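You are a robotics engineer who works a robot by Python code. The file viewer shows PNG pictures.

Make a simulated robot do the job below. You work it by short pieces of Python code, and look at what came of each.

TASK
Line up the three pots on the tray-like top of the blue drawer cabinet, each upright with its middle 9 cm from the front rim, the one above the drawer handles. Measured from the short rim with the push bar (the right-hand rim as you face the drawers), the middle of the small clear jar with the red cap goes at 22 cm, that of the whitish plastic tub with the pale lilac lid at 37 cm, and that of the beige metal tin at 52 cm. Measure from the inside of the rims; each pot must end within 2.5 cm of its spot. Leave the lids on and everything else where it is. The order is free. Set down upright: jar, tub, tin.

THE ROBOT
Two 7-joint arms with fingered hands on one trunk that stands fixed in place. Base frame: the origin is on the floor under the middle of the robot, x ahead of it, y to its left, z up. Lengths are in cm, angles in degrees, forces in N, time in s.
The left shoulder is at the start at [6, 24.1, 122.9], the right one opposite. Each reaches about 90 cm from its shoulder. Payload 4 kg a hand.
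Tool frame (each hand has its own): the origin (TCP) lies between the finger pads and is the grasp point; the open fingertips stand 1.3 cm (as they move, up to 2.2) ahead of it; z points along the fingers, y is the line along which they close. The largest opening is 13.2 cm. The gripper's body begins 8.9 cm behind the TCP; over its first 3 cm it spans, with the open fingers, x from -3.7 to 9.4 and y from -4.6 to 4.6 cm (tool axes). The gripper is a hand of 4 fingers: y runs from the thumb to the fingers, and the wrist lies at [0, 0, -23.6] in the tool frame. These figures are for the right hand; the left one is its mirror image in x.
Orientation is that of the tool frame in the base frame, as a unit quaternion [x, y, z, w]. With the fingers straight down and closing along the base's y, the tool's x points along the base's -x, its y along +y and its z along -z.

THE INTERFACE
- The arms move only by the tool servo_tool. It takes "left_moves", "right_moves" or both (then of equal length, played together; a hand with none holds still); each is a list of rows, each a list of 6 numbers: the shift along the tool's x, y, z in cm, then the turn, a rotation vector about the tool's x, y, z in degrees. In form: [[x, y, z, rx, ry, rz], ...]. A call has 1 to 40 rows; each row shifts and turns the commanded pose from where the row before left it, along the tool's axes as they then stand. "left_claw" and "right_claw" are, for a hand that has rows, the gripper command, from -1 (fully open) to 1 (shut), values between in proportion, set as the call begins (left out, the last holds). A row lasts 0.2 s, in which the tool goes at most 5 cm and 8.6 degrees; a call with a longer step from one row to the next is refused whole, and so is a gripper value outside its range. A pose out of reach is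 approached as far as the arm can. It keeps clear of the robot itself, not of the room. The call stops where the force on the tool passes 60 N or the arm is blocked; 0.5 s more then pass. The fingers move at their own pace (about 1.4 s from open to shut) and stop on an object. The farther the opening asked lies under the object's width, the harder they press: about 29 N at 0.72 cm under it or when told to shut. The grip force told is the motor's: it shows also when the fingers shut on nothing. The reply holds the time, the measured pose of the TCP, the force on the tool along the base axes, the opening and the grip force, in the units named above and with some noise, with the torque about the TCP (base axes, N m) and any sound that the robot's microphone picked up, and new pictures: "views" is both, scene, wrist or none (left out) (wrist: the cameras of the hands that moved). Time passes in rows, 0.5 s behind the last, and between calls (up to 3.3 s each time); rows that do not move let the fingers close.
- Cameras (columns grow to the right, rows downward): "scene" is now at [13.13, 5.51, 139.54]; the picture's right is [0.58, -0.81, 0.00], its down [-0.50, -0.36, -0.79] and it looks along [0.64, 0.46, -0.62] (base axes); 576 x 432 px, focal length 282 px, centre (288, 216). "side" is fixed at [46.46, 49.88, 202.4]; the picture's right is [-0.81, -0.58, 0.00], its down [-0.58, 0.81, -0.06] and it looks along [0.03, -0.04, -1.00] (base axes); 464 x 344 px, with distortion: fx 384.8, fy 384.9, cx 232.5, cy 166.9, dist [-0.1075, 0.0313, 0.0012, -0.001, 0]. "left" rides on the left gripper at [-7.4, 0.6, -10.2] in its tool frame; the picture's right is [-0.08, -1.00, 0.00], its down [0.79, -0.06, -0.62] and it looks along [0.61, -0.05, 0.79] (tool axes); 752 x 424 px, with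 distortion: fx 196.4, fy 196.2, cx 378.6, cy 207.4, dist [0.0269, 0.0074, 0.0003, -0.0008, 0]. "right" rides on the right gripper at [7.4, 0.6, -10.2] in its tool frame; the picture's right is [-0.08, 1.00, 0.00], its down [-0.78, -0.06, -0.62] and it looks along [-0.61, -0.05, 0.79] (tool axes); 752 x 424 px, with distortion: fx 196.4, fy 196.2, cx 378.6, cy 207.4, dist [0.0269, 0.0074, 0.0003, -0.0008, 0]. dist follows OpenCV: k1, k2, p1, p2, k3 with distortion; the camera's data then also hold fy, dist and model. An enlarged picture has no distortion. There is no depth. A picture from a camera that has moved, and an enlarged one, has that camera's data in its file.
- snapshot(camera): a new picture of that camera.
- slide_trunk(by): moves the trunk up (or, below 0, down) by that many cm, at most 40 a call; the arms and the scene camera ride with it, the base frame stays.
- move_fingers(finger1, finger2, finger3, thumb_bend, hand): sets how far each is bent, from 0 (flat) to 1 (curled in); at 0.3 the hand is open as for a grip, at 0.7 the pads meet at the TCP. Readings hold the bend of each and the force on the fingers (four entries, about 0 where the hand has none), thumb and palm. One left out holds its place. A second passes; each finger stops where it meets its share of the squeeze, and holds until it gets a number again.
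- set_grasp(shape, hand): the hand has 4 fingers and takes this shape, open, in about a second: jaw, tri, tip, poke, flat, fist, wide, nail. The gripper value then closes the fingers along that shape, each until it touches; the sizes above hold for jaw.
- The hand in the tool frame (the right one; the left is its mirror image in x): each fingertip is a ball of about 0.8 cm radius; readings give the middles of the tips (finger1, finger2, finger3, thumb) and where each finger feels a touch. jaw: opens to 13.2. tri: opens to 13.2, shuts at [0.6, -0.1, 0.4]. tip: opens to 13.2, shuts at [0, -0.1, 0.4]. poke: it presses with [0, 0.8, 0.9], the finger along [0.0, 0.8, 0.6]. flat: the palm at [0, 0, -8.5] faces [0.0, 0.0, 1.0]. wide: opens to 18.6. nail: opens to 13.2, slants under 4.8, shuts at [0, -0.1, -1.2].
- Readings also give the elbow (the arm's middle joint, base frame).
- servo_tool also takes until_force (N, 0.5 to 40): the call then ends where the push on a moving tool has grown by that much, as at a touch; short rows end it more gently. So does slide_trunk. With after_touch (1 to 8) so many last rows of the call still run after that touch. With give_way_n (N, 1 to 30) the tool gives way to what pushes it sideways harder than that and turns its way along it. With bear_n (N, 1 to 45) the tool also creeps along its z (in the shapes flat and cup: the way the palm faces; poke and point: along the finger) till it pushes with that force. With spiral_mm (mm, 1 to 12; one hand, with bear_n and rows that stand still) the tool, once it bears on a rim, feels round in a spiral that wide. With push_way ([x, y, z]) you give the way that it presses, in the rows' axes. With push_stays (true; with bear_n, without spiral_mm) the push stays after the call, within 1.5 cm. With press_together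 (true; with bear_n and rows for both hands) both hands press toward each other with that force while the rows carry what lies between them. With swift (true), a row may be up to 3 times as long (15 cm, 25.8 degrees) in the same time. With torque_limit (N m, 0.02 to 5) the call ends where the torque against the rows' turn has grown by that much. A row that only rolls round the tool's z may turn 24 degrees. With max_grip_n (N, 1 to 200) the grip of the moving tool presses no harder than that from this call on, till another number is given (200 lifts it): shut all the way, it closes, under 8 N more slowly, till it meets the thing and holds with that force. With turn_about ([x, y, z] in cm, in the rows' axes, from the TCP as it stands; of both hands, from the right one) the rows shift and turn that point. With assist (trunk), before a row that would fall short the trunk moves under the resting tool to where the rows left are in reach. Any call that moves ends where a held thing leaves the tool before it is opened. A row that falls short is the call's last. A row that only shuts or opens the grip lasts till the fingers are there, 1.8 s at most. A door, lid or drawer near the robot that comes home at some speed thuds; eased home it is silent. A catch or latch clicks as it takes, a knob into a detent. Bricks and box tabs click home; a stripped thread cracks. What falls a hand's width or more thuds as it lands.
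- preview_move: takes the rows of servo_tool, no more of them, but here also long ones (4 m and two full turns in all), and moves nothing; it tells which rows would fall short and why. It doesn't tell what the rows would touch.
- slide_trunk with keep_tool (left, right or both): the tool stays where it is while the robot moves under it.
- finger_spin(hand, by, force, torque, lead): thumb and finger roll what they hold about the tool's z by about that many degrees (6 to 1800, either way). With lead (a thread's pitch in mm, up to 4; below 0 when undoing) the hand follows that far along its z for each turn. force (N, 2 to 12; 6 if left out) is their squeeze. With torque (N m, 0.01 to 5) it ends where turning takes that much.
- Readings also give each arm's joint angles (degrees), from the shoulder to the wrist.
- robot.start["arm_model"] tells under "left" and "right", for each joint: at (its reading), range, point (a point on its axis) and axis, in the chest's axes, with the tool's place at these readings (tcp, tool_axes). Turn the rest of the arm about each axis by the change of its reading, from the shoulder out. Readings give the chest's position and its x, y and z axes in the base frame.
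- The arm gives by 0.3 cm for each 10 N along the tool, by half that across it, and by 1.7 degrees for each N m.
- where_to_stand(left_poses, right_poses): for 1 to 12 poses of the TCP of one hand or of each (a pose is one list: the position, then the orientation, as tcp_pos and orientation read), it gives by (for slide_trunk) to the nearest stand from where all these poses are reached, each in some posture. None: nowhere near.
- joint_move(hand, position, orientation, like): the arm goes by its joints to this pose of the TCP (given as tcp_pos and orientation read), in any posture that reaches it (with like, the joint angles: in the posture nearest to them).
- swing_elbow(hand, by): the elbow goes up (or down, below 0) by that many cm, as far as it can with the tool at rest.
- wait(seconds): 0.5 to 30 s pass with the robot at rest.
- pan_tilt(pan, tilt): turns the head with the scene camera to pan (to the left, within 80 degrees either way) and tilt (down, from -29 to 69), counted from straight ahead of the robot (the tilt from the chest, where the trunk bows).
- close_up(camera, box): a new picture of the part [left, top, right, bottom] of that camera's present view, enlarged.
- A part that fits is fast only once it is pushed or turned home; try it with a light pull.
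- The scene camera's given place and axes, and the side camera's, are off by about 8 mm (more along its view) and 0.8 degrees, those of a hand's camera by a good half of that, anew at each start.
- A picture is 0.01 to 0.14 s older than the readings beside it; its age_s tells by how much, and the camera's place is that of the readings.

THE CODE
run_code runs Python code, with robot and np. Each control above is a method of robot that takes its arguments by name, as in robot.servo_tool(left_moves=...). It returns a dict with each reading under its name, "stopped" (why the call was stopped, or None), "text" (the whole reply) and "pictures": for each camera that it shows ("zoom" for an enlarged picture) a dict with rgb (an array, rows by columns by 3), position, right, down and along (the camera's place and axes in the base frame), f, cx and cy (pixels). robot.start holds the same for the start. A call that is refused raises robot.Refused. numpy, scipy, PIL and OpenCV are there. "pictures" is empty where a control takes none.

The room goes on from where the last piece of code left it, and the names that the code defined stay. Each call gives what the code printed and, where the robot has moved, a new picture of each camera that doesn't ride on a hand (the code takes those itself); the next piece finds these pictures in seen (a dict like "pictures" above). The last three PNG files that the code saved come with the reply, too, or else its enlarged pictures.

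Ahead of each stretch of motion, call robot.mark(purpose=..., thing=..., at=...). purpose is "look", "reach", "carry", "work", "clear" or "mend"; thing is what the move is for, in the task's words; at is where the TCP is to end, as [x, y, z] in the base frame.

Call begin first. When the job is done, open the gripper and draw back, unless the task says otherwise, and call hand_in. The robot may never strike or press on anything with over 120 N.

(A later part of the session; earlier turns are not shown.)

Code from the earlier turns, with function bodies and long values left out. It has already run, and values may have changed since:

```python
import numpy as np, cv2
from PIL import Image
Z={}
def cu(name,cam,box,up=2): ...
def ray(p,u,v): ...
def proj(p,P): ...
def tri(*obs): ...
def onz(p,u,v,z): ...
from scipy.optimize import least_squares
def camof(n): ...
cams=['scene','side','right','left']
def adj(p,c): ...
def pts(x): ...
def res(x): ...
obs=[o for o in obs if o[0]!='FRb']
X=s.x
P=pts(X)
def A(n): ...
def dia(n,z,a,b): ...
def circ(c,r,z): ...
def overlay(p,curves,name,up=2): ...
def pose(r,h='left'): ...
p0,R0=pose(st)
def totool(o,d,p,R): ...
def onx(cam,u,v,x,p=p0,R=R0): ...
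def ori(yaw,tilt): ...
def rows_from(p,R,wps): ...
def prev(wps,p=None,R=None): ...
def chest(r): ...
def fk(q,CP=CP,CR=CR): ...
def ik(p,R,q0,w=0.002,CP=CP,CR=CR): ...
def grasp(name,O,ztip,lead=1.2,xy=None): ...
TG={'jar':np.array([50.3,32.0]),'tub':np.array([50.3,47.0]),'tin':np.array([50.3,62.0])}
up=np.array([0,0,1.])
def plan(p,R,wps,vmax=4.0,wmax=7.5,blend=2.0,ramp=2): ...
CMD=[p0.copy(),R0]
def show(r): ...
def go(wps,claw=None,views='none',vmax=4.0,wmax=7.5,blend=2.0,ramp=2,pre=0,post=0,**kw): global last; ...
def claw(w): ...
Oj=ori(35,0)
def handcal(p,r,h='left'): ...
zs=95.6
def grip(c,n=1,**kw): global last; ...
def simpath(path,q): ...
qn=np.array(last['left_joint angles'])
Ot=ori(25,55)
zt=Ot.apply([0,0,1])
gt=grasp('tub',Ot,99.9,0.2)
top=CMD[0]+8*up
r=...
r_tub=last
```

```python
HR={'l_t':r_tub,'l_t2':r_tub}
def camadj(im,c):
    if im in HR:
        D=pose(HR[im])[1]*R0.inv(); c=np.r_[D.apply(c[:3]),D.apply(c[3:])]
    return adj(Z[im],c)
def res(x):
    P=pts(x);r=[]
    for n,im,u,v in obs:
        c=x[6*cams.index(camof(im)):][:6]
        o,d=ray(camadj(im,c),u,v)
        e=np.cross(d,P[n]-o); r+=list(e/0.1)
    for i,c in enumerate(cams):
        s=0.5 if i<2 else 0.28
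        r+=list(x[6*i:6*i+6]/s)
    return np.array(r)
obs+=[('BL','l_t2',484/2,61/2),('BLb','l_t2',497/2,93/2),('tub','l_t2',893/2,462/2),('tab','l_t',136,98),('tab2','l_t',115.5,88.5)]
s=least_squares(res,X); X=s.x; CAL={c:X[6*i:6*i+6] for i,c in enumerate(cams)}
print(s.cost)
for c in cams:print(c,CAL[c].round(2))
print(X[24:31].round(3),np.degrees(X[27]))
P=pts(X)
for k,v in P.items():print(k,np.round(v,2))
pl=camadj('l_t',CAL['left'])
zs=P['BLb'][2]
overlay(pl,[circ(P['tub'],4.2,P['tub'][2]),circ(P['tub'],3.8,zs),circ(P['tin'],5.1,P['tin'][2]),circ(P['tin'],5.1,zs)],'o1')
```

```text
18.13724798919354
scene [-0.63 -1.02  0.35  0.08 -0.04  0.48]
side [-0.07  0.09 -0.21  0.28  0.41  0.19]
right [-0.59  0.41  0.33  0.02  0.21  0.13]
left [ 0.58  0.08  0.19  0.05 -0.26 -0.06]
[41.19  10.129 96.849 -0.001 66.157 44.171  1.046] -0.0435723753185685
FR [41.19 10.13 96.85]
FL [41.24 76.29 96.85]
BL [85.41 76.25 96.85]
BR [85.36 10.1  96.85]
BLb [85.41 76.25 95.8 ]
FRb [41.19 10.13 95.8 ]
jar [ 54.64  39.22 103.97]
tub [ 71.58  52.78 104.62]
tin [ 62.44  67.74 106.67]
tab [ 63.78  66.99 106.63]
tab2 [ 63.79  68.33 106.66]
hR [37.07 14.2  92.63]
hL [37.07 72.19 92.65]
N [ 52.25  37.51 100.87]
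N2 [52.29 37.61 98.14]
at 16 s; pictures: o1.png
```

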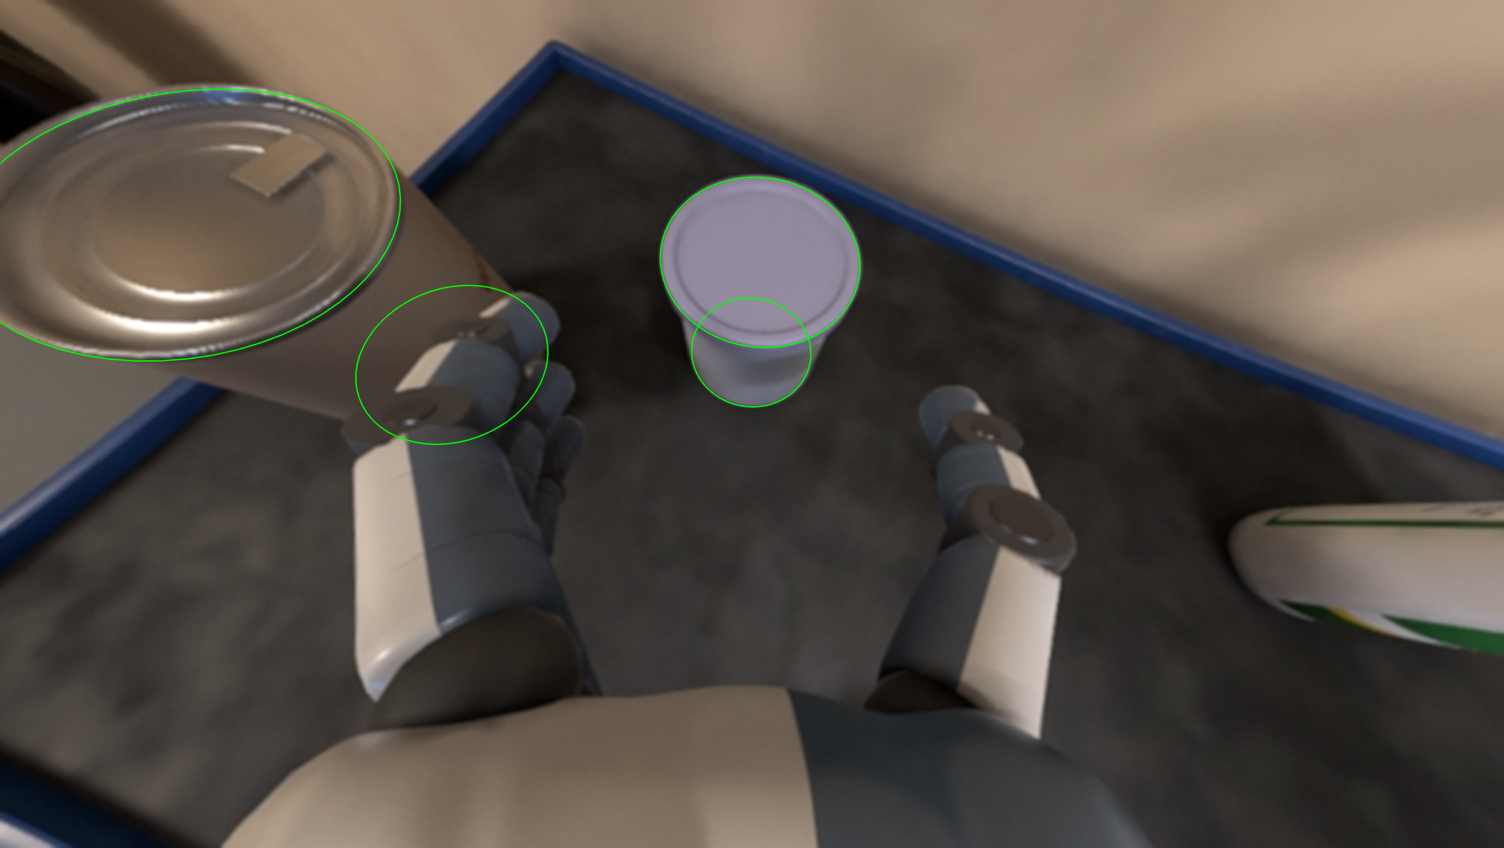

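```python
TG={k:P['FR'][:2]+np.array([9+0.001*d,d]) for k,d in [('jar',22),('tub',37),('tin',52)]}; print(TG)
gt=grasp('tub',Ot,100.1,0.2)
robot.mark(purpose='reach',thing='whitish plastic tub with the pale lilac lid',at=[float(v) for v in gt.round(1)])
r=go([(gt,Ot)],claw=claw(11.0),vmax=2.6)
if r['stopped'] is None:
    r=grip(1,max_grip_n=16)
    for i in range(3):
        if r['left_finger forces'][4]>12: break
        r=robot.wait(seconds=0.7); last=r; show(r)
    print(r['left_fingertips'], r.get('left_touch'))
w=robot.snapshot(camera='left'); Image.fromarray(w['pictures']['left']['rgb']).save('w.png')
cu('sc_g','scene',[226,120,322,192],up=1);
```

```text
{'jar': array([50.21173482, 32.12882874]), 'tub': array([50.22673482, 47.12882874]), 'tin': array([50.24173482, 62.12882874])}
rows 6 err [-0.1  -0.07 -0.13] [ 0.1  0.1 -0. ]
{'stopped': None, 'time_s': 18.1, 'left_tcp_pos': [71.34, 52.64, 100.08], 'left_orientation': [-0.191, 0.866, 0.101, 0.45], 'left_ft_force': [-0.2, -0.2, 0.0], 'left_moment': [0.0, 0.0, -0.05], 'left_width': 10.94, 'left_gripper_force': 0.0, 'left_finger forces': [0.0, 0.0, 0.0, 0.1, 0.1, 0.0], 'left_joint angles': [125.9, 26.8, -4.1, 85.0, 17.8, 21.1, 64.2], 'left_elbow': [33.33, 39.55, 137.42], 'chest position': [3.99, 0.16, 123.02]}
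{'stopped': None, 'time_s': 20.4, 'left_tcp_pos': [71.34, 52.62, 100.09], 'left_orientation': [-0.191, 0.867, 0.101, 0.45], 'left_ft_force': [0.7, -0.6, -0.8], 'left_moment': [0.04, 0.06, -0.03], 'left_width': 6.98, 'left_gripper_force': 16.2, 'left_finger forces': [3.7, 4.2, 4.3, 0.0, 12.4, 0.0], 'left_joint angles': [125.9, 26.9, -4.1, 85.0, 17.7, 21.1, 64.2], 'left_elbow': [33.33, 39.55, 137.42], 'chest position': [4.01, 0.15, 123.01]}
[[-2.27, 3.91, 0.46], [0.07, 4.33, 0.45], [2.31, 4.06, 0.52], [-0.06, -4.69, 0.29]] [0.51, 0.49, 0.5, 0.48]
['left_touch: [[-2.17, 3.29, 0.45], [0.1, 3.75, 0.45], [2.32, 3.47, 0.68], [0.06, -4.12, 0.06]]']
[[-2.27, 3.91, 0.46], [0.07, 4.33, 0.45], [2.31, 4.06, 0.52], [-0.06, -4.69, 0.29]] [[-2.17, 3.29, 0.45], [0.1, 3.75, 0.45], [2.32, 3.47, 0.68], [0.06, -4.12, 0.06]]
sc_g {'position': array([ 13.14,   5.49, 139.56]), 'along': array([ 0.6388,  0.4587, -0.6176]), 'f': 1692.6, 'cx': 372.0, 'cy': 576.0, 'rgb': (432, 576, 3)}
at 20 s; pictures: scene, side, w.png, sc_g.png
```

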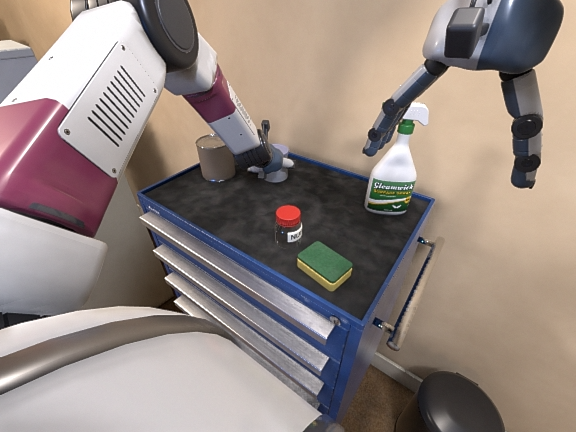

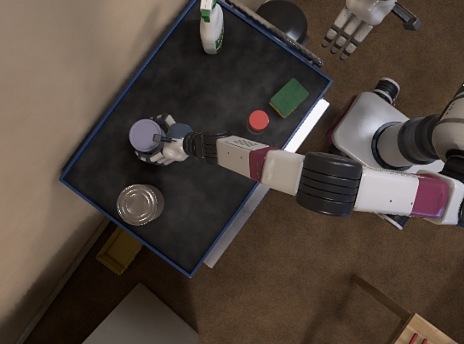

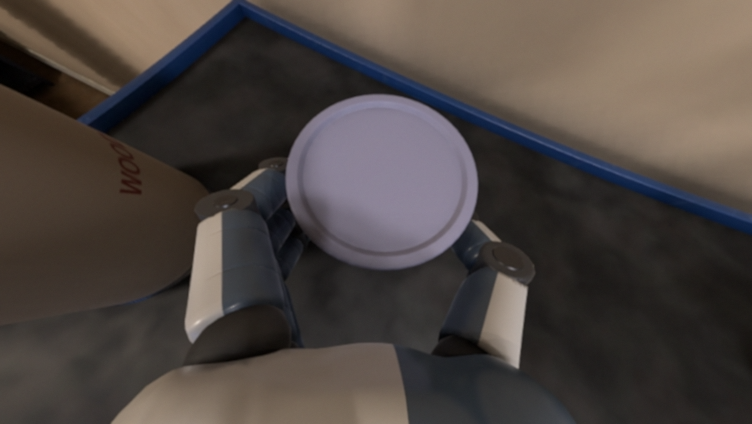

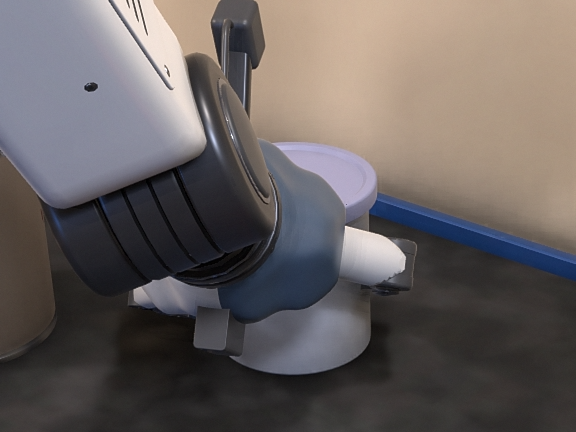

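```python
sp=np.array([49.95,47.1,gt[2]])
robot.mark(purpose='carry',thing='whitish plastic tub with the pale lilac lid',at=[float(v) for v in sp.round(1)])
r=go([(gt+3.2*up,Ot),(sp+3.2*up,Ot),(sp+0.7*up,Ot)],vmax=2.6,blend=1.1)
print(r['left_fingertips'],r.get('left_touch'))
if r['stopped'] is None and r['left_gripper_force']>10 and r['left_width']>6.5:
    r=go([(sp-0.6*up,Ot)],vmax=0.3,ramp=0,until_force=3,views='wrist')
    print(r['left_fingertips'])
    Image.fromarray(r['pictures']['left']['rgb']).save('w.png')
cu('sc_g','scene',[180,150,320,255],up=1);
```

```text
rows 14 err [ 0.01 -0.11 -0.15] [ 0.1  0.1 -0. ]
{'stopped': None, 'time_s': 23.6, 'left_tcp_pos': [49.96, 46.99, 100.76], 'left_orientation': [-0.191, 0.866, 0.101, 0.45], 'left_ft_force': [0.4, -0.3, -3.2], 'left_moment': [0.0, -0.02, -0.04], 'left_width': 6.91, 'left_gripper_force': 16.1, 'left_finger forces': [5.2, 5.2, 5.8, 0.1, 15.9, 0.1], 'left_joint angles': [149.6, 36.0, -16.0, 134.0, 4.2, 52.0, 66.2], 'left_elbow': [23.04, 44.85, 144.23], 'chest position': [4.02, 0.17, 122.97]}
[[-2.27, 3.91, 0.46], [0.05, 4.24, 0.48], [2.31, 4.06, 0.52], [-0.06, -4.69, 0.29]] [[-2.24, 3.34, 0.41], [0.05, 3.73, 0.34], [2.36, 3.47, 0.55], [0.19, -4.04, 0.09]]
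rows 5 err [ 0.04 -0.01  0.47] [ 0.2  0.2 -0.2]
{'stopped': "stopped in row 5 (left hand): the force on the tool changed by as much as was asked; the commanded pose now lies on the row's line, as far along as the tool got", 'time_s': 25.2, 'left_tcp_pos': [49.99, 47.09, 100.08], 'left_orientation': [-0.19, 0.867, 0.101, 0.45], 'left_ft_force': [-0.4, 0.4, -1.0], 'left_moment': [0.01, 0.04, -0.02], 'left_width': 6.91, 'left_gripper_force': 16.4, 'left_finger forces': [5.4, 5.2, 5.8, 0.1, 15.8, 0.1], 'left_joint angles': [148.0, 36.7, -15.5, 133.6, 3.7, 52.9, 66.2], 'left_elbow': [23.37, 45.34, 143.34], 'chest position': [4.01, 0.16, 122.97]}
[[-2.27, 3.91, 0.46], [0.05, 4.24, 0.48], [2.31, 4.06, 0.52], [-0.06, -4.69, 0.29]]
sc_g {'position': array([ 13.14,   5.51, 139.52]), 'along': array([ 0.6389,  0.4587, -0.6176]), 'f': 1160.6, 'cx': 444.3, 'cy': 271.5, 'rgb': (432, 576, 3)}
at 25 s; pictures: scene, side, w.png, sc_g.png
```

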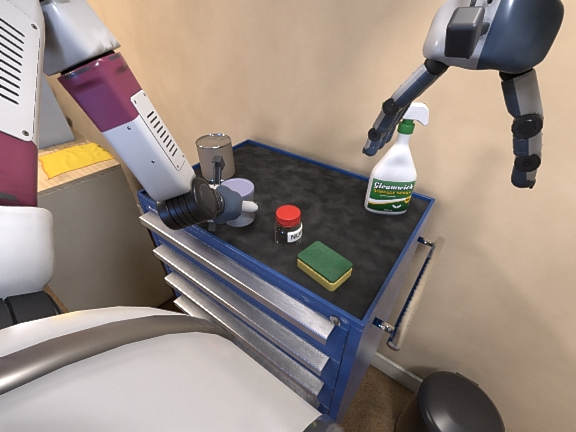

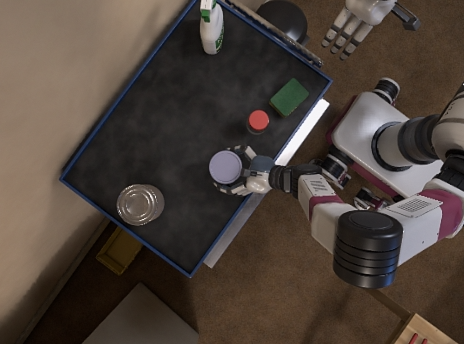

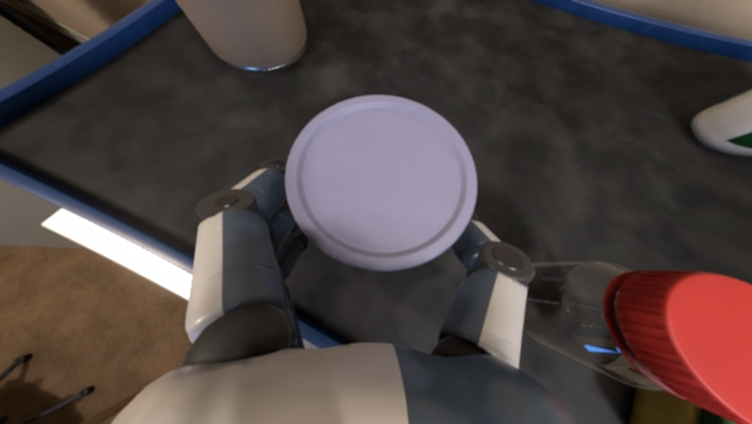

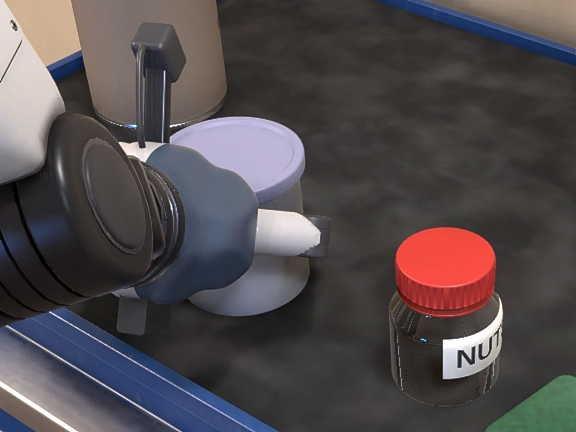

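```python
On=ori(30,55); zn=On.apply([0,0,1]); gn=grasp('tin',On,102.5,0.1)
top=CMD[0]-2*zt+8.3*up
sn=np.array([TG['tin'][0],TG['tin'][1],gn[2]])
pv=prev([(top,Ot),(gn-10*zn+0.5*up,On),(gn,On),(gn+3*up,On),(sn+3*up,On),(sn,On),(sn-8*zn+7*up,On)],CMD[0],CMD[1]); print(pv['text'])
robot.mark(purpose='clear',thing='whitish plastic tub with the pale lilac lid',at=[float(v) for v in top.round(1)])
r=grip(-1)
if r['left_width']>12:
    r=go([(top,Ot)],vmax=3.2,ramp=1)
    robot.mark(purpose='reach',thing='beige metal tin',at=[float(v) for v in gn.round(1)])
    r=go([(gn-10*zn+0.5*up,On)],views='wrist')
    pl=handcal(r['pictures']['left'],r)
    overlay(pl,[circ(P['tin'],5.1,P['tin'][2]),circ(P['tin'],5.1,zs),circ(TG['tub'],4.2,P['tub'][2])],'o1')
```

```text
every row is in reach
left fingertips at the last pose, as now bent (base frame): [[44.1, 63.1, 115.7], [42.8, 62.7, 113.8], [41.7, 62.0, 111.9], [47.1, 54.9, 113.9]]
{'stopped': None, 'time_s': 26.7, 'left_tcp_pos': [49.95, 47.06, 100.07], 'left_orientation': [-0.191, 0.867, 0.101, 0.449], 'left_ft_force': [0.4, 0.6, 0.5], 'left_moment': [0.01, -0.01, -0.01], 'left_width': 13.22, 'left_gripper_force': 0.1, 'left_finger forces': [0.0, 0.0, 0.0, 0.1, 0.0, 0.0], 'left_joint angles': [148.0, 36.8, -15.5, 133.7, 3.6, 53.1, 66.2], 'left_elbow': [23.55, 45.17, 143.24], 'chest position': [4.01, 0.16, 122.97]}
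[[-2.32, 7.36, 0.43], [0.0, 7.43, 0.63], [2.32, 7.38, 0.53], [-0.09, -7.59, 0.36]] [0.3, 0.29, 0.3, 0.3]
[]
rows 5 err [-0.16 -0.02 -0.12] [ 0.2  0.3 -0.1]
{'stopped': None, 'time_s': 28.1, 'left_tcp_pos': [48.35, 46.38, 109.41], 'left_orientation': [-0.19, 0.867, 0.101, 0.449], 'left_ft_force': [0.8, 0.1, 0.1], 'left_moment': [-0.02, 0.03, 0.0], 'left_width': 13.22, 'left_gripper_force': 0.1, 'left_finger forces': [0.0, 0.0, 0.0, 0.0, 0.0, 0.1], 'left_joint angles': [167.5, 26.7, -21.8, 139.7, 10.6, 40.2, 64.5], 'left_elbow': [16.27, 40.49, 151.26], 'chest position': [4.03, 0.16, 122.97]}
rows 7 err [-0.09 -0.12 -0.05] [-0.3  0.3  0.2]
{'stopped': None, 'time_s': 30.0, 'left_tcp_pos': [55.19, 63.48, 108.74], 'left_orientation': [-0.232, 0.858, 0.119, 0.443], 'left_ft_force': [-0.1, 0.5, 1.0], 'left_moment': [0.01, 0.01, -0.01], 'left_width': 13.22, 'left_gripper_force': 0.1, 'left_finger forces': [0.0, 0.0, 0.0, 0.0, 0.1, 0.0], 'left_joint angles': [160.5, 39.2, -27.5, 107.3, 5.5, 20.0, 61.1], 'left_elbow': [18.03, 46.59, 145.87], 'chest position': [4.0, 0.16, 122.97]}
at 30 s; pictures: scene, side, o1.png
```

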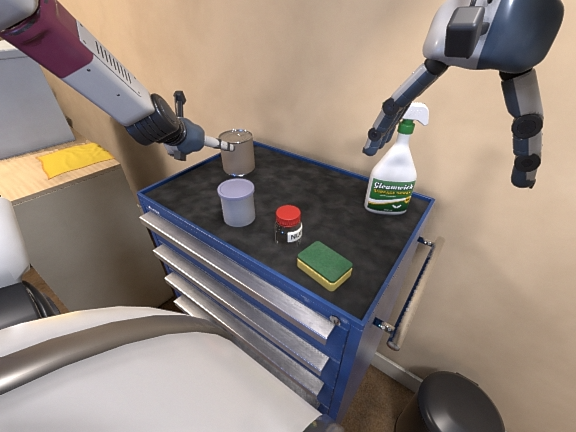

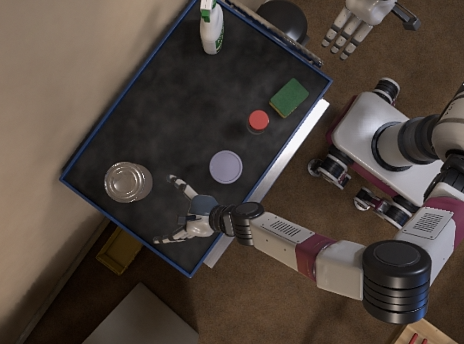

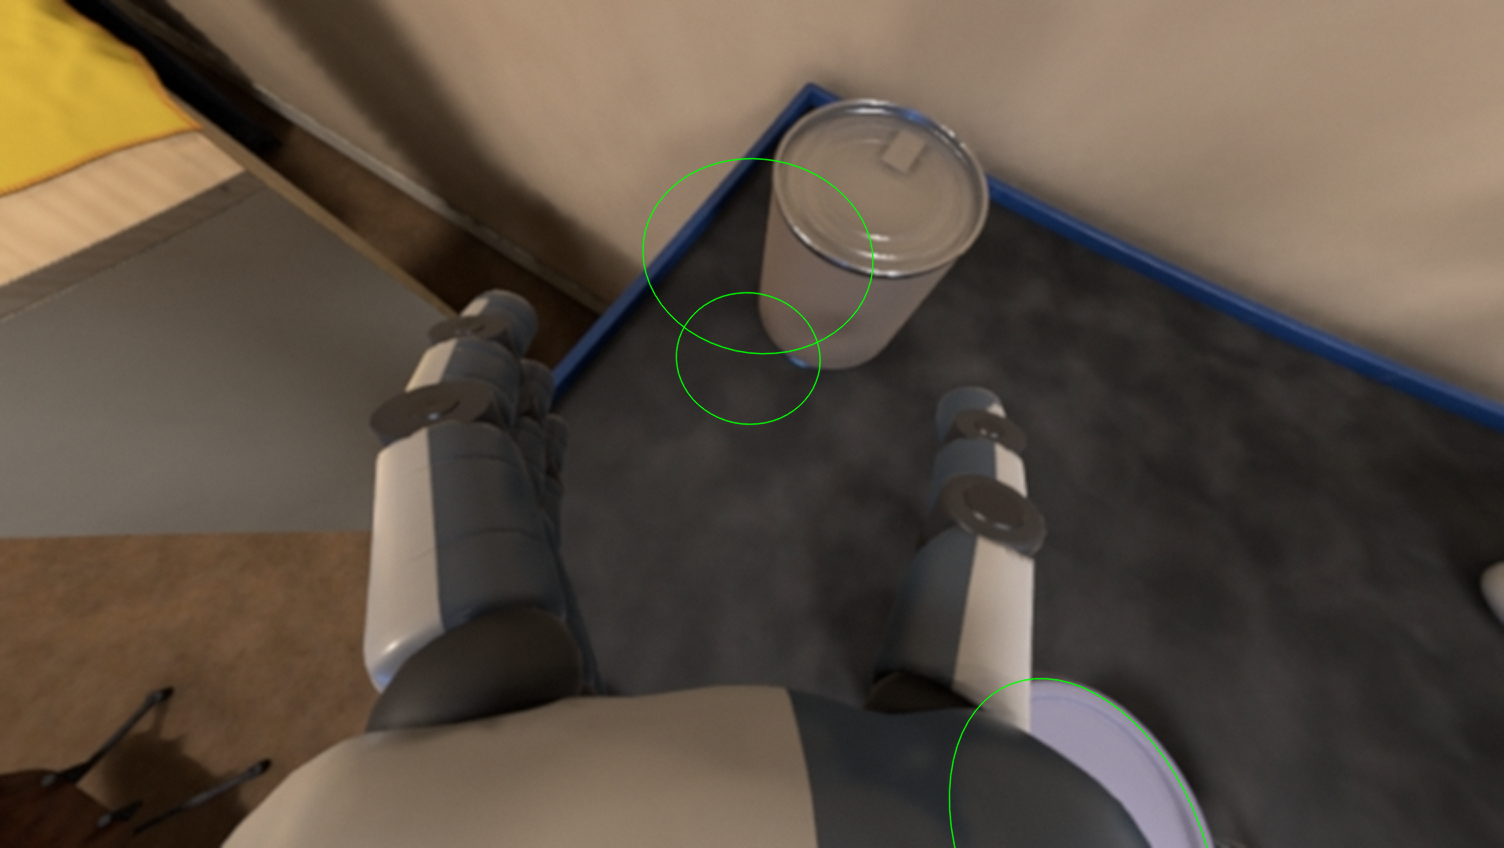

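```python
r_tin=last
print(last['text'])
cu('l_n','left',[330,30,560,200]); HR['l_n']=r_tin
cu('sd_n','side',[85,145,185,220])
cu('sc_n','scene',[190,115,286,187])
```

```text
time_s: 30.0
left_tcp_pos: [55.19, 63.48, 108.74]
left_orientation: [-0.232, 0.858, 0.119, 0.443]
left_ft_force: [-0.1, 0.5, 1.0]
left_moment: [0.01, 0.01, -0.01]
left_width: 13.22
left_gripper_force: 0.1
left_shape: jaw
left_bend: [0.3, 0.29, 0.3, 0.28]
left_finger forces: [0.0, 0.0, 0.0, 0.0, 0.1, 0.0]
left_fingertips: [[-2.32, 7.36, 0.43], [0.0, 7.43, 0.63], [2.32, 7.38, 0.53], [0.03, -7.66, 0.41]]
left_joint angles: [160.5, 39.2, -27.5, 107.3, 5.5, 20.0, 61.1]
left_elbow: [18.03, 46.59, 145.87]
right_tcp_pos: [45.52, 7.18, 126.28]
right_orientation: [0.0, 1.0, -0.001, 0.0]
right_ft_force: [0.2, 0.1, -0.2]
right_moment: [-0.02, -0.01, -0.04]
right_width: 13.18
right_gripper_force: 0.1
right_shape: jaw
right_bend: [0.3, 0.3, 0.3, 0.3]
right_finger forces: [0.0, 0.0, 0.1, 0.1, 0.0, 0.1]
right_fingertips: [[2.36, 7.4, 0.54], [0.06, 7.33, 0.45], [-2.33, 7.41, 0.45], [-0.1, -7.54, 0.44]]
right_joint angles: [150.6, -7.3, 52.9, 71.4, -20.8, -83.6, -37.3]
right_elbow: [25.32, -17.47, 150.48]
left joints allow a turn about the tool's z of: [360.0, -150.0]
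trunk travel left (down, up): [-24.1, 11.0]
chest position: [4.0, 0.16, 122.97]
chest axes: [[0.9992, 0.0, -0.0399], [0.0, 1.0, 0.0], [0.0399, 0.0, 0.9992]]
head pan, tilt: [35.7, 38.1]
l_n {'position': array([ 51.52,  61.91, 120.7 ]), 'along': array([ 0.2745,  0.1012, -0.9563]), 'f': 498.9, 'cx': 212.6, 'cy': 439.1, 'rgb': (421, 752, 3)}
sd_n {'position': array([ 46.46,  49.88, 202.4 ]), 'along': array([ 0.0324, -0.0449, -0.9985]), 'f': 1745.2, 'cx': 679.5, 'cy': 102.2, 'rgb': (348, 464, 3)}
sc_n {'position': array([ 13.14,   5.5 , 139.52]), 'along': array([ 0.6389,  0.4587, -0.6176]), 'f': 1692.6, 'cx': 588.0, 'cy': 606.0, 'rgb': (432, 576, 3)}
at 30 s; pictures: l_n.png, sd_n.png, sc_n.png
```

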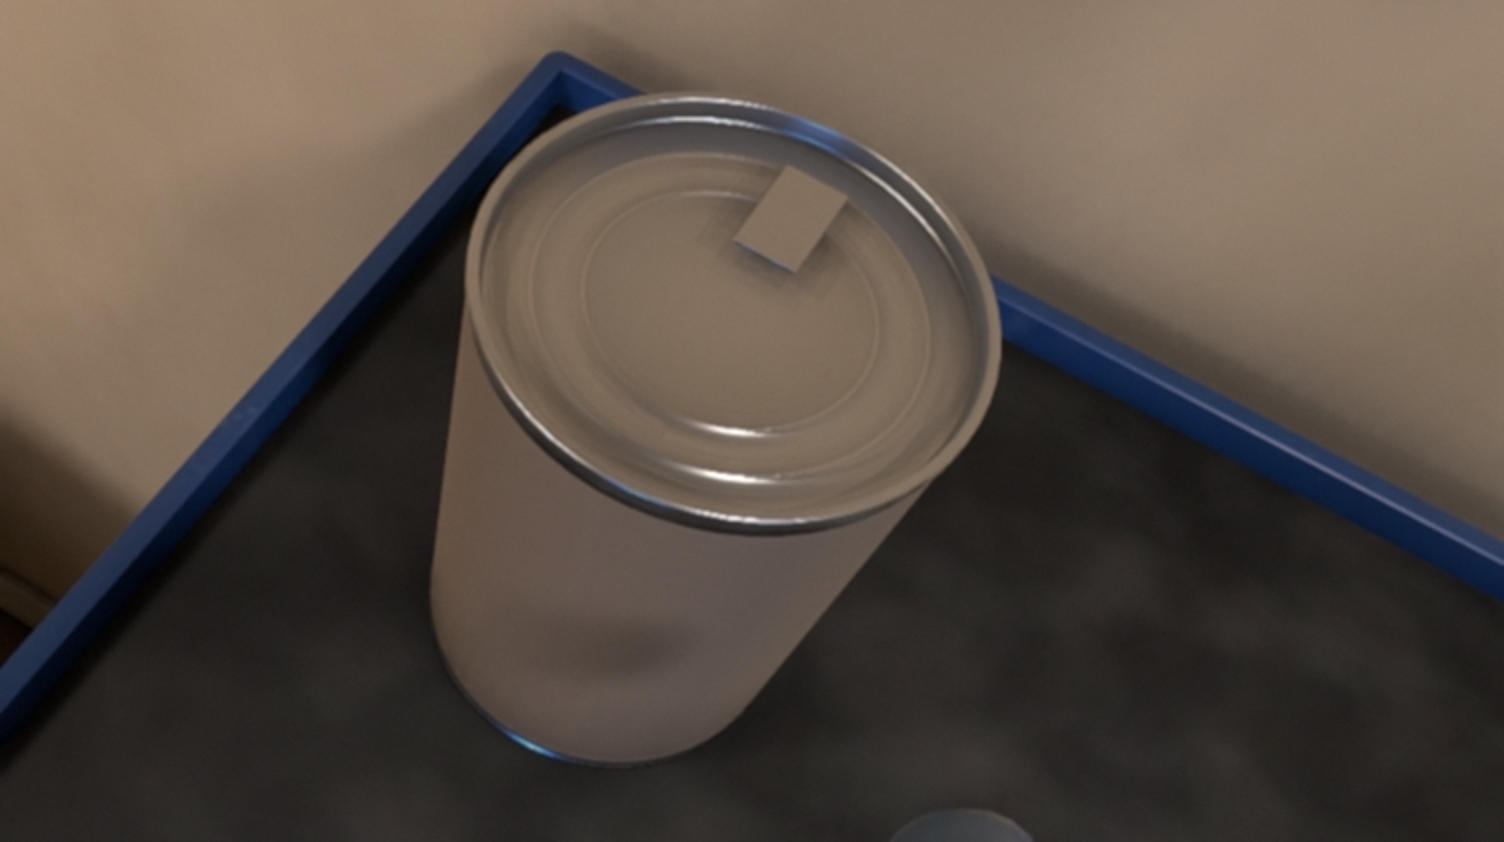

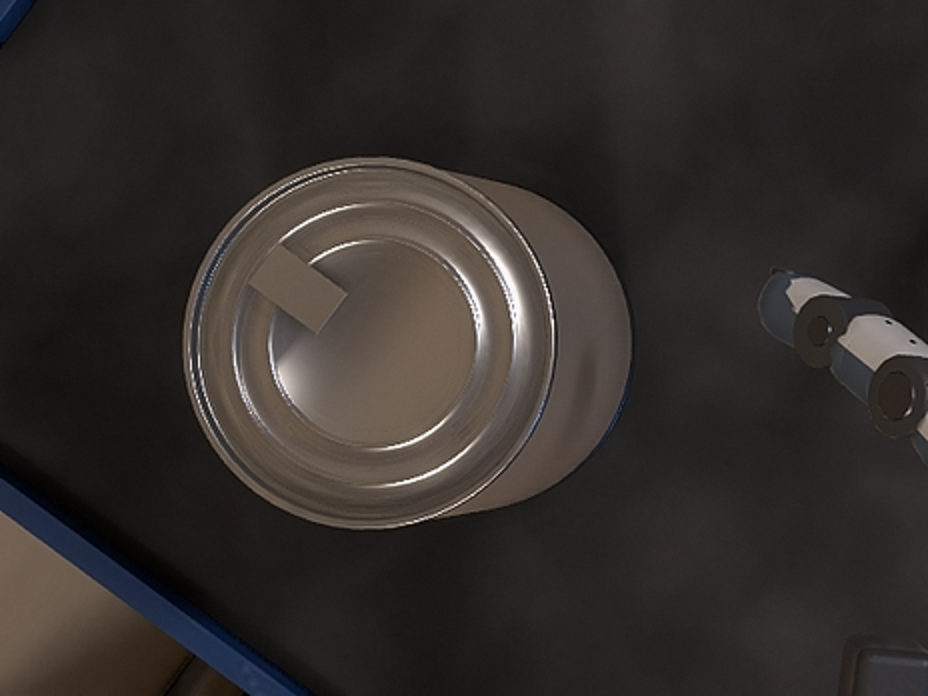

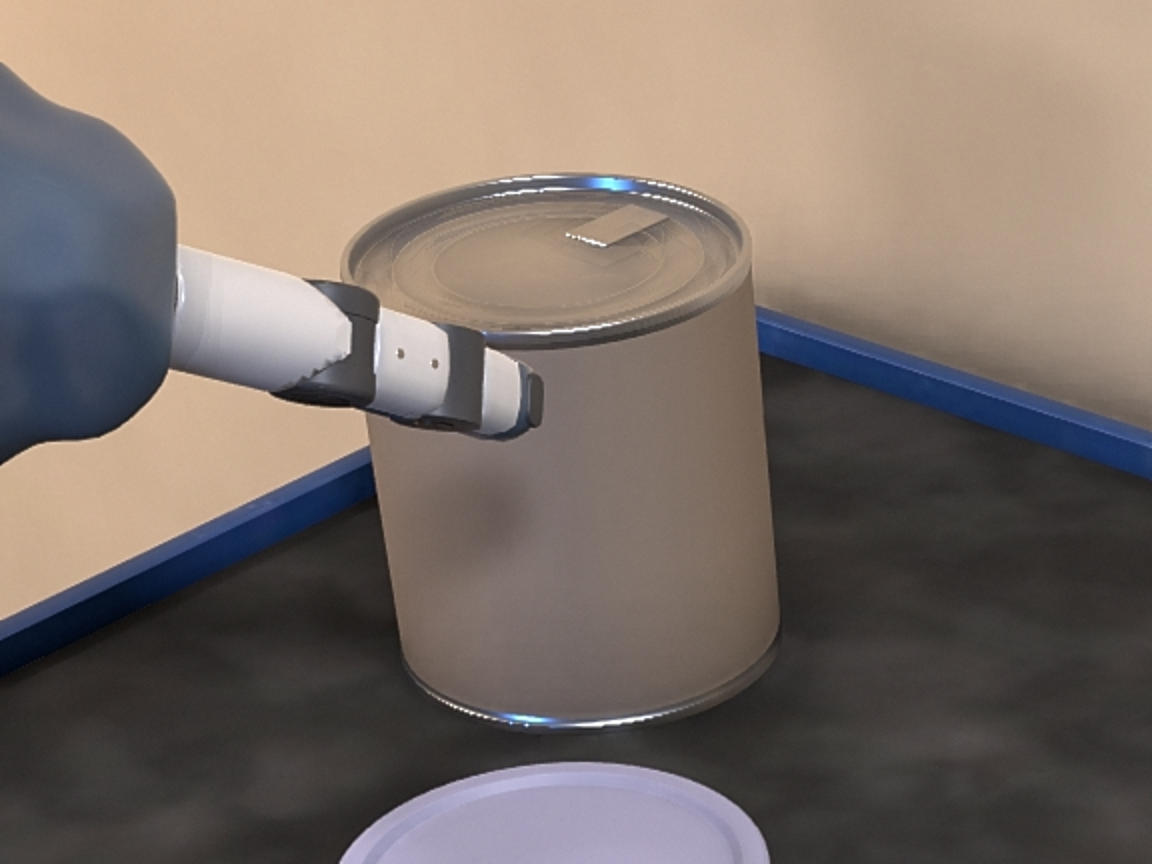

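```python
ln=camadj('l_n',CAL['left'])
print('side',onz(A('sd_n'),370/2,343/2,P['tin'][2]),'scene',onz(A('sc_n'),546/2,256/2,P['tin'][2]))
def fitc(p,uvs,z):
    Q=np.array([onz(p,u/2,v/2,z)[:2] for u,v in uvs])
    s=least_squares(lambda c:np.linalg.norm(Q-c[:2],axis=1)-c[2],np.r_[Q.mean(0),5]); return s.x.round(2)
print('hand',fitc(ln,[(465,275),(690,92),(1001,345),(770,528),(560,123),(900,170),(520,420),(930,478)],P['tin'][2]))
t1,_=tri((ln,796/2,272/2),(A('sd_n'),347/2,295/2),(A('sc_n'),605/2,246/2)); print('tab',t1,_, 'shift',t1-P['tab'])
print('BL check',onz(ln,561/2,71/2,P['BL'][2]),P['BL'])
P['tin_old']=P['tin'].copy()
P['tin']=np.r_[onz(A('sd_n'),370/2,343/2,P['tin'][2])[:2],P['tin'][2]]
for tilt in (55,60):
    On=ori(30,tilt); zn=On.apply([0,0,1]); gn=grasp('tin',On,102.5,0.1)
    sn=np.array([TG['tin'][0],TG['tin'][1],gn[2]])
    pv=prev([(gn-9*zn+0.5*up,On),(gn,On),(gn+3*up,On),(sn+3*up,On),(sn,On),(sn-8*zn+7*up,On)],CMD[0],CMD[1]); print(tilt,gn,gn-9*zn,pv['text'])
```

```text
side [ 68.45764951  65.09777361 106.66632033] scene [ 68.64957835  64.95206441 106.66632033]
hand [68.99 65.1   5.22]
tab [ 69.88  64.3  106.77] [0.14, 0.19, 0.16] shift [ 6.09942641 -2.68611534  0.13732635]
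BL check [85.7292231  76.55852012 96.84913746] [85.41125816 76.25243068 96.84913746]
55 [ 68.38670886  65.05681601 102.55735764] [ 62.00205054  61.37063181 107.71954557] every row is in reach
left fingertips at the last pose, as now bent (base frame): [[42.3, 66.2, 115.7], [41.2, 65.5, 113.7], [40.0, 64.8, 111.9], [48.6, 52.5, 113.9]]
60 [ 68.38264951  65.05447234 102.55      ] [ 61.63264951  61.15735802 107.05      ] every row is in reach
left fingertips at the last pose, as now bent (base frame): [[41.9, 65.9, 115.2], [40.9, 65.4, 113.2], [39.9, 64.7, 111.2], [48.3, 52.3, 113.3]]
at 30 s; pictures: scene, side
```

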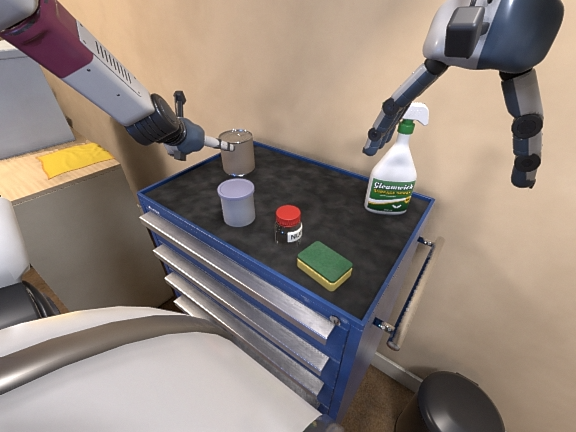

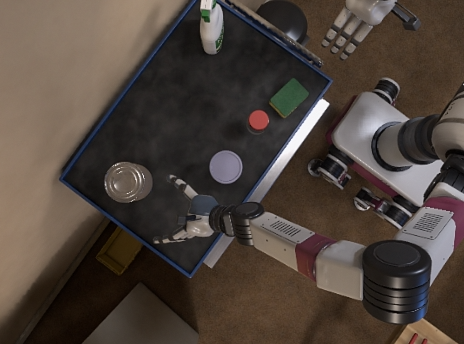

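```python
P['tin'][:2]=[68.65,65.05]
On=ori(15,55); zn=On.apply([0,0,1]); gn=grasp('tin',On,102.5,0.1)
sn=np.array([TG['tin'][0],TG['tin'][1],gn[2]])
pv=prev([(gn-8*zn+0.5*up,On),(gn,On),(gn+3*up,On),(sn+3*up,On),(sn,On),(sn-7*zn+7*up,On)],CMD[0],CMD[1]); print(pv['text'])
if 'every row' in pv['text']:
    robot.mark(purpose='reach',thing='beige metal tin',at=[float(v) for v in gn.round(1)])
    r=go([(gn-8*zn+0.5*up,On)],vmax=3,wmax=6,views='wrist')
    pl=handcal(r['pictures']['left'],r)
    overlay(pl,[circ(P['tin'],5.1,P['tin'][2]),circ(P['tin'],5.1,zs)],'o1')
```

```text
every row is in reach
left fingertips at the last pose, as now bent (base frame): [[44.4, 68.3, 115.1], [43.2, 67.9, 113.1], [41.8, 67.6, 111.3], [46.9, 53.4, 113.3]]
rows 5 err [-0.07  0.2  -0.05] [-0.   0.3  0.2]
{'stopped': None, 'time_s': 31.4, 'left_tcp_pos': [62.17, 63.53, 107.6], 'left_orientation': [-0.117, 0.88, 0.061, 0.455], 'left_ft_force': [0.0, -0.5, -0.5], 'left_moment': [0.01, 0.02, -0.01], 'left_width': 13.22, 'left_gripper_force': 0.1, 'left_finger forces': [0.1, 0.0, 0.0, 0.1, 0.0, 0.1], 'left_joint angles': [153.6, 51.4, -14.2, 90.5, -6.6, 5.6, 53.9], 'left_elbow': [18.45, 51.36, 139.66], 'chest position': [4.02, 0.17, 122.97]}
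at 31 s; pictures: scene, side, o1.png
```

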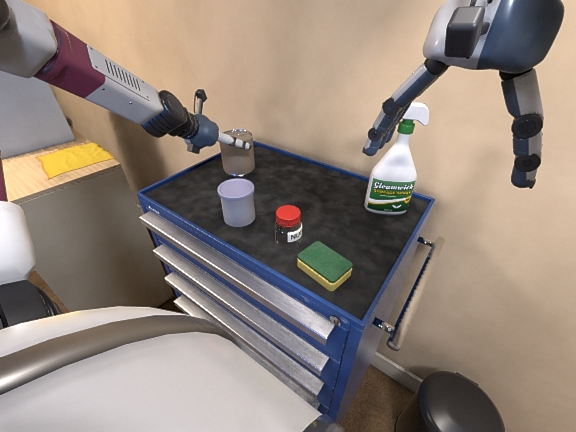

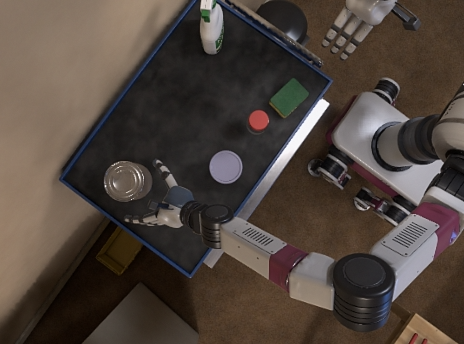

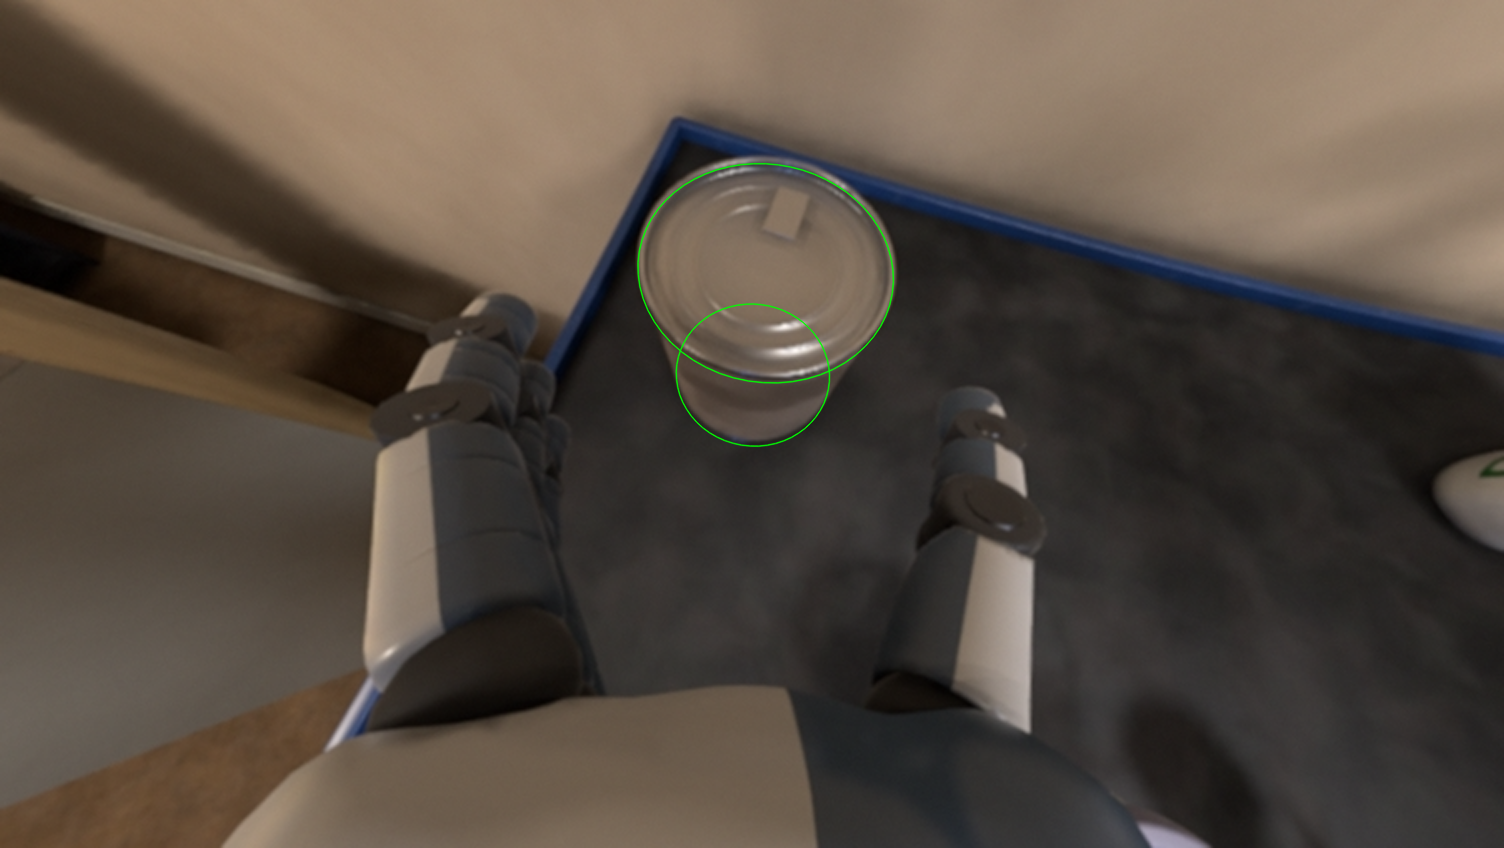

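```python
P['tin'][:2]=[68.75,65.05]
gn=grasp('tin',On,102.5,0.1)
robot.mark(purpose='reach',thing='beige metal tin',at=[float(v) for v in gn.round(1)])
r=go([(gn,On)],vmax=2.3)
if r['stopped'] is None and max(r['left_finger forces'])<1.5:
    r=grip(1,max_grip_n=28)
    for i in range(3):
        if r['left_finger forces'][4]>18: break
        r=robot.wait(seconds=0.6); last=r; show(r)
    print(r['left_fingertips'], r.get('left_touch'))
w=robot.snapshot(camera='left'); Image.fromarray(w['pictures']['left']['rgb']).save('w.png')
cu('sc_g','scene',[190,115,286,187],up=1);
```

```text
rows 6 err [-0.07  0.15 -0.11] [-0.1  0.3  0.1]
{'stopped': None, 'time_s': 32.8, 'left_tcp_pos': [68.6, 65.18, 102.45], 'left_orientation': [-0.117, 0.88, 0.06, 0.455], 'left_ft_force': [-0.8, -0.2, 0.5], 'left_moment': [0.03, -0.01, 0.03], 'left_width': 13.22, 'left_gripper_force': 0.0, 'left_finger forces': [0.1, 0.0, 0.1, 0.0, 0.0, 0.1], 'left_joint angles': [129.4, 53.1, 5.7, 71.3, -6.9, 1.1, 53.6], 'left_elbow': [24.52, 51.29, 133.11], 'chest position': [4.03, 0.16, 122.97]}
{'stopped': None, 'time_s': 35.1, 'left_tcp_pos': [68.6, 65.25, 102.6], 'left_orientation': [-0.118, 0.88, 0.061, 0.457], 'left_ft_force': [0.4, 1.0, -1.2], 'left_moment': [-0.01, -0.01, 0.04], 'left_width': 9.2, 'left_gripper_force': 19.7, 'left_finger forces': [1.3, 0.6, 0.0, 0.1, 1.6, 0.0], 'left_joint angles': [129.4, 53.2, 5.7, 71.3, -7.0, 1.2, 53.6], 'left_elbow': [24.52, 51.29, 133.11], 'chest position': [4.01, 0.19, 122.97]}
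[[-2.25, 4.85, 0.56], [0.04, 5.19, 0.45], [2.23, 5.3, 0.52], [-0.01, -6.26, 0.34]] [0.45, 0.43, 0.43, 0.39]
['left_touch: [[-2.12, 4.23, 0.29], [0.04, 4.47, 0.46], -, [-0.05, -5.3, -1.74]]']
{'stopped': None, 'time_s': 35.7, 'left_tcp_pos': [68.66, 65.11, 102.43], 'left_orientation': [-0.118, 0.88, 0.063, 0.455], 'left_ft_force': [1.0, -1.0, 1.3], 'left_moment': [0.14, 0.06, 0.06], 'left_width': 8.69, 'left_gripper_force': 27.6, 'left_finger forces': [10.5, 10.3, 10.2, 0.0, 31.6, 0.0], 'left_joint angles': [129.4, 52.9, 5.5, 71.4, -6.9, 1.3, 53.7], 'left_elbow': [24.44, 51.24, 132.93], 'chest position': [4.03, 0.15, 122.97]}
[[-2.29, 4.83, 0.56], [0.04, 5.19, 0.45], [2.29, 5.23, 0.49], [-0.02, -5.8, 0.29]] [[-2.24, 4.39, 0.26], [0.05, 4.7, 0.48], [2.11, 4.68, 0.6], [0.01, -5.12, -0.09]]
sc_g {'position': array([ 13.16,   5.5 , 139.52]), 'along': array([ 0.6387,  0.4587, -0.6177]), 'f': 1692.6, 'cx': 588.0, 'cy': 606.0, 'rgb': (432, 576, 3)}
at 36 s; pictures: scene, side, w.png, sc_g.png
```

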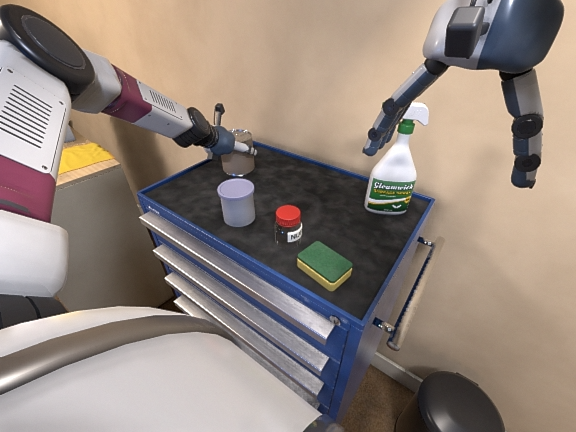

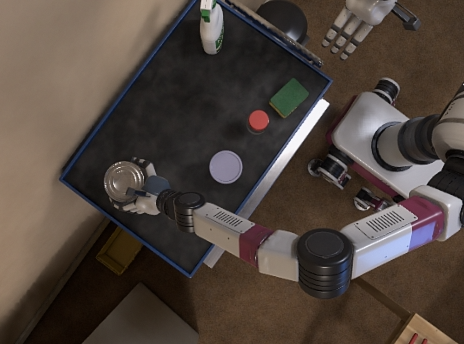

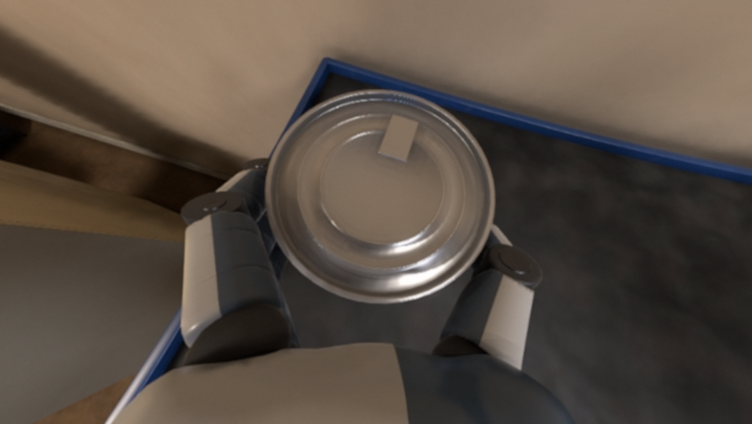

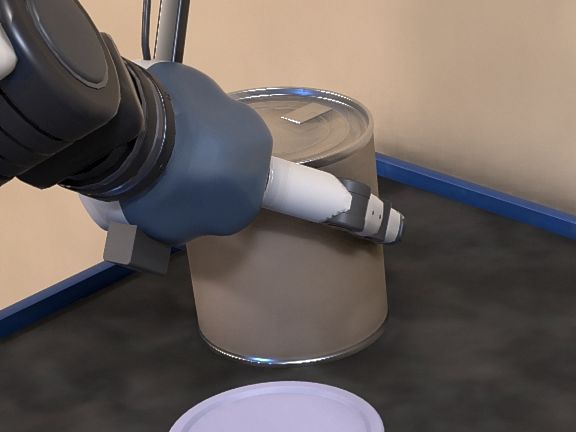

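```python
sn=np.array([50.2,62.3,gn[2]])
robot.mark(purpose='carry',thing='beige metal tin',at=[float(v) for v in sn.round(1)])
r=go([(gn+3.4*up,On),(sn+3.4*up,On),(sn+1.0*up,On)],vmax=2.3,blend=1.1)
print(r['left_fingertips'],r.get('left_touch'))
wgt=-r['left_ft_force'][2]
if r['stopped'] is None and r['left_gripper_force']>15 and r['left_width']>8:
    r=go([(sn-0.7*up,On)],vmax=0.3,ramp=0,until_force=float(np.clip(0.9*wgt,3,9)),views='wrist')
    print(r['left_fingertips'])
    Image.fromarray(r['pictures']['left']['rgb']).save('w.png')
cu('sc_g','scene',[140,130,280,235],up=1);
```

```text
rows 13 err [ 0.02  0.13 -0.22] [0.  0.2 0.3]
{'stopped': None, 'time_s': 39.1, 'left_tcp_pos': [50.22, 62.43, 103.34], 'left_orientation': [-0.118, 0.88, 0.062, 0.456], 'left_ft_force': [0.4, -0.2, -6.3], 'left_moment': [0.04, -0.04, 0.01], 'left_width': 8.59, 'left_gripper_force': 27.9, 'left_finger forces': [10.5, 10.7, 10.0, 0.1, 31.5, 0.0], 'left_joint angles': [165.6, 47.2, -39.1, 111.5, -44.0, 24.0, 89.2], 'left_elbow': [14.69, 50.52, 143.12], 'chest position': [4.05, 0.2, 122.99]}
[[-2.34, 4.83, 0.45], [0.04, 5.19, 0.45], [2.29, 5.23, 0.49], [-0.02, -5.8, 0.29]] [[-2.24, 4.38, 0.28], [-0.03, 4.78, 0.53], [2.15, 4.69, 0.61], [0.03, -5.16, -0.07]]
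rows 6 err [-0.05 -0.06  0.58] [0.1 0.4 0.2]
{'stopped': "stopped in row 6 (left hand): the force on the tool changed by as much as was asked; the commanded pose now lies on the row's line, as far along as the tool got", 'time_s': 40.9, 'left_tcp_pos': [50.15, 62.24, 102.44], 'left_orientation': [-0.117, 0.881, 0.062, 0.455], 'left_ft_force': [0.3, -1.1, -2.8], 'left_moment': [0.04, 0.06, 0.03], 'left_width': 8.58, 'left_gripper_force': 28.2, 'left_finger forces': [10.8, 10.2, 10.3, 0.1, 32.0, 0.0], 'left_joint angles': [158.5, 43.4, -39.1, 111.1, -48.0, 29.6, 97.8], 'left_elbow': [17.59, 49.13, 143.53], 'chest position': [4.02, 0.16, 123.04]}
[[-2.34, 4.83, 0.45], [0.04, 5.19, 0.45], [2.29, 5.23, 0.49], [-0.02, -5.8, 0.29]]
sc_g {'position': array([ 13.15,   5.5 , 139.58]), 'along': array([ 0.6387,  0.4587, -0.6178]), 'f': 1160.6, 'cx': 608.9, 'cy': 353.8, 'rgb': (432, 576, 3)}
at 41 s; pictures: scene, side, w.png, sc_g.png
```

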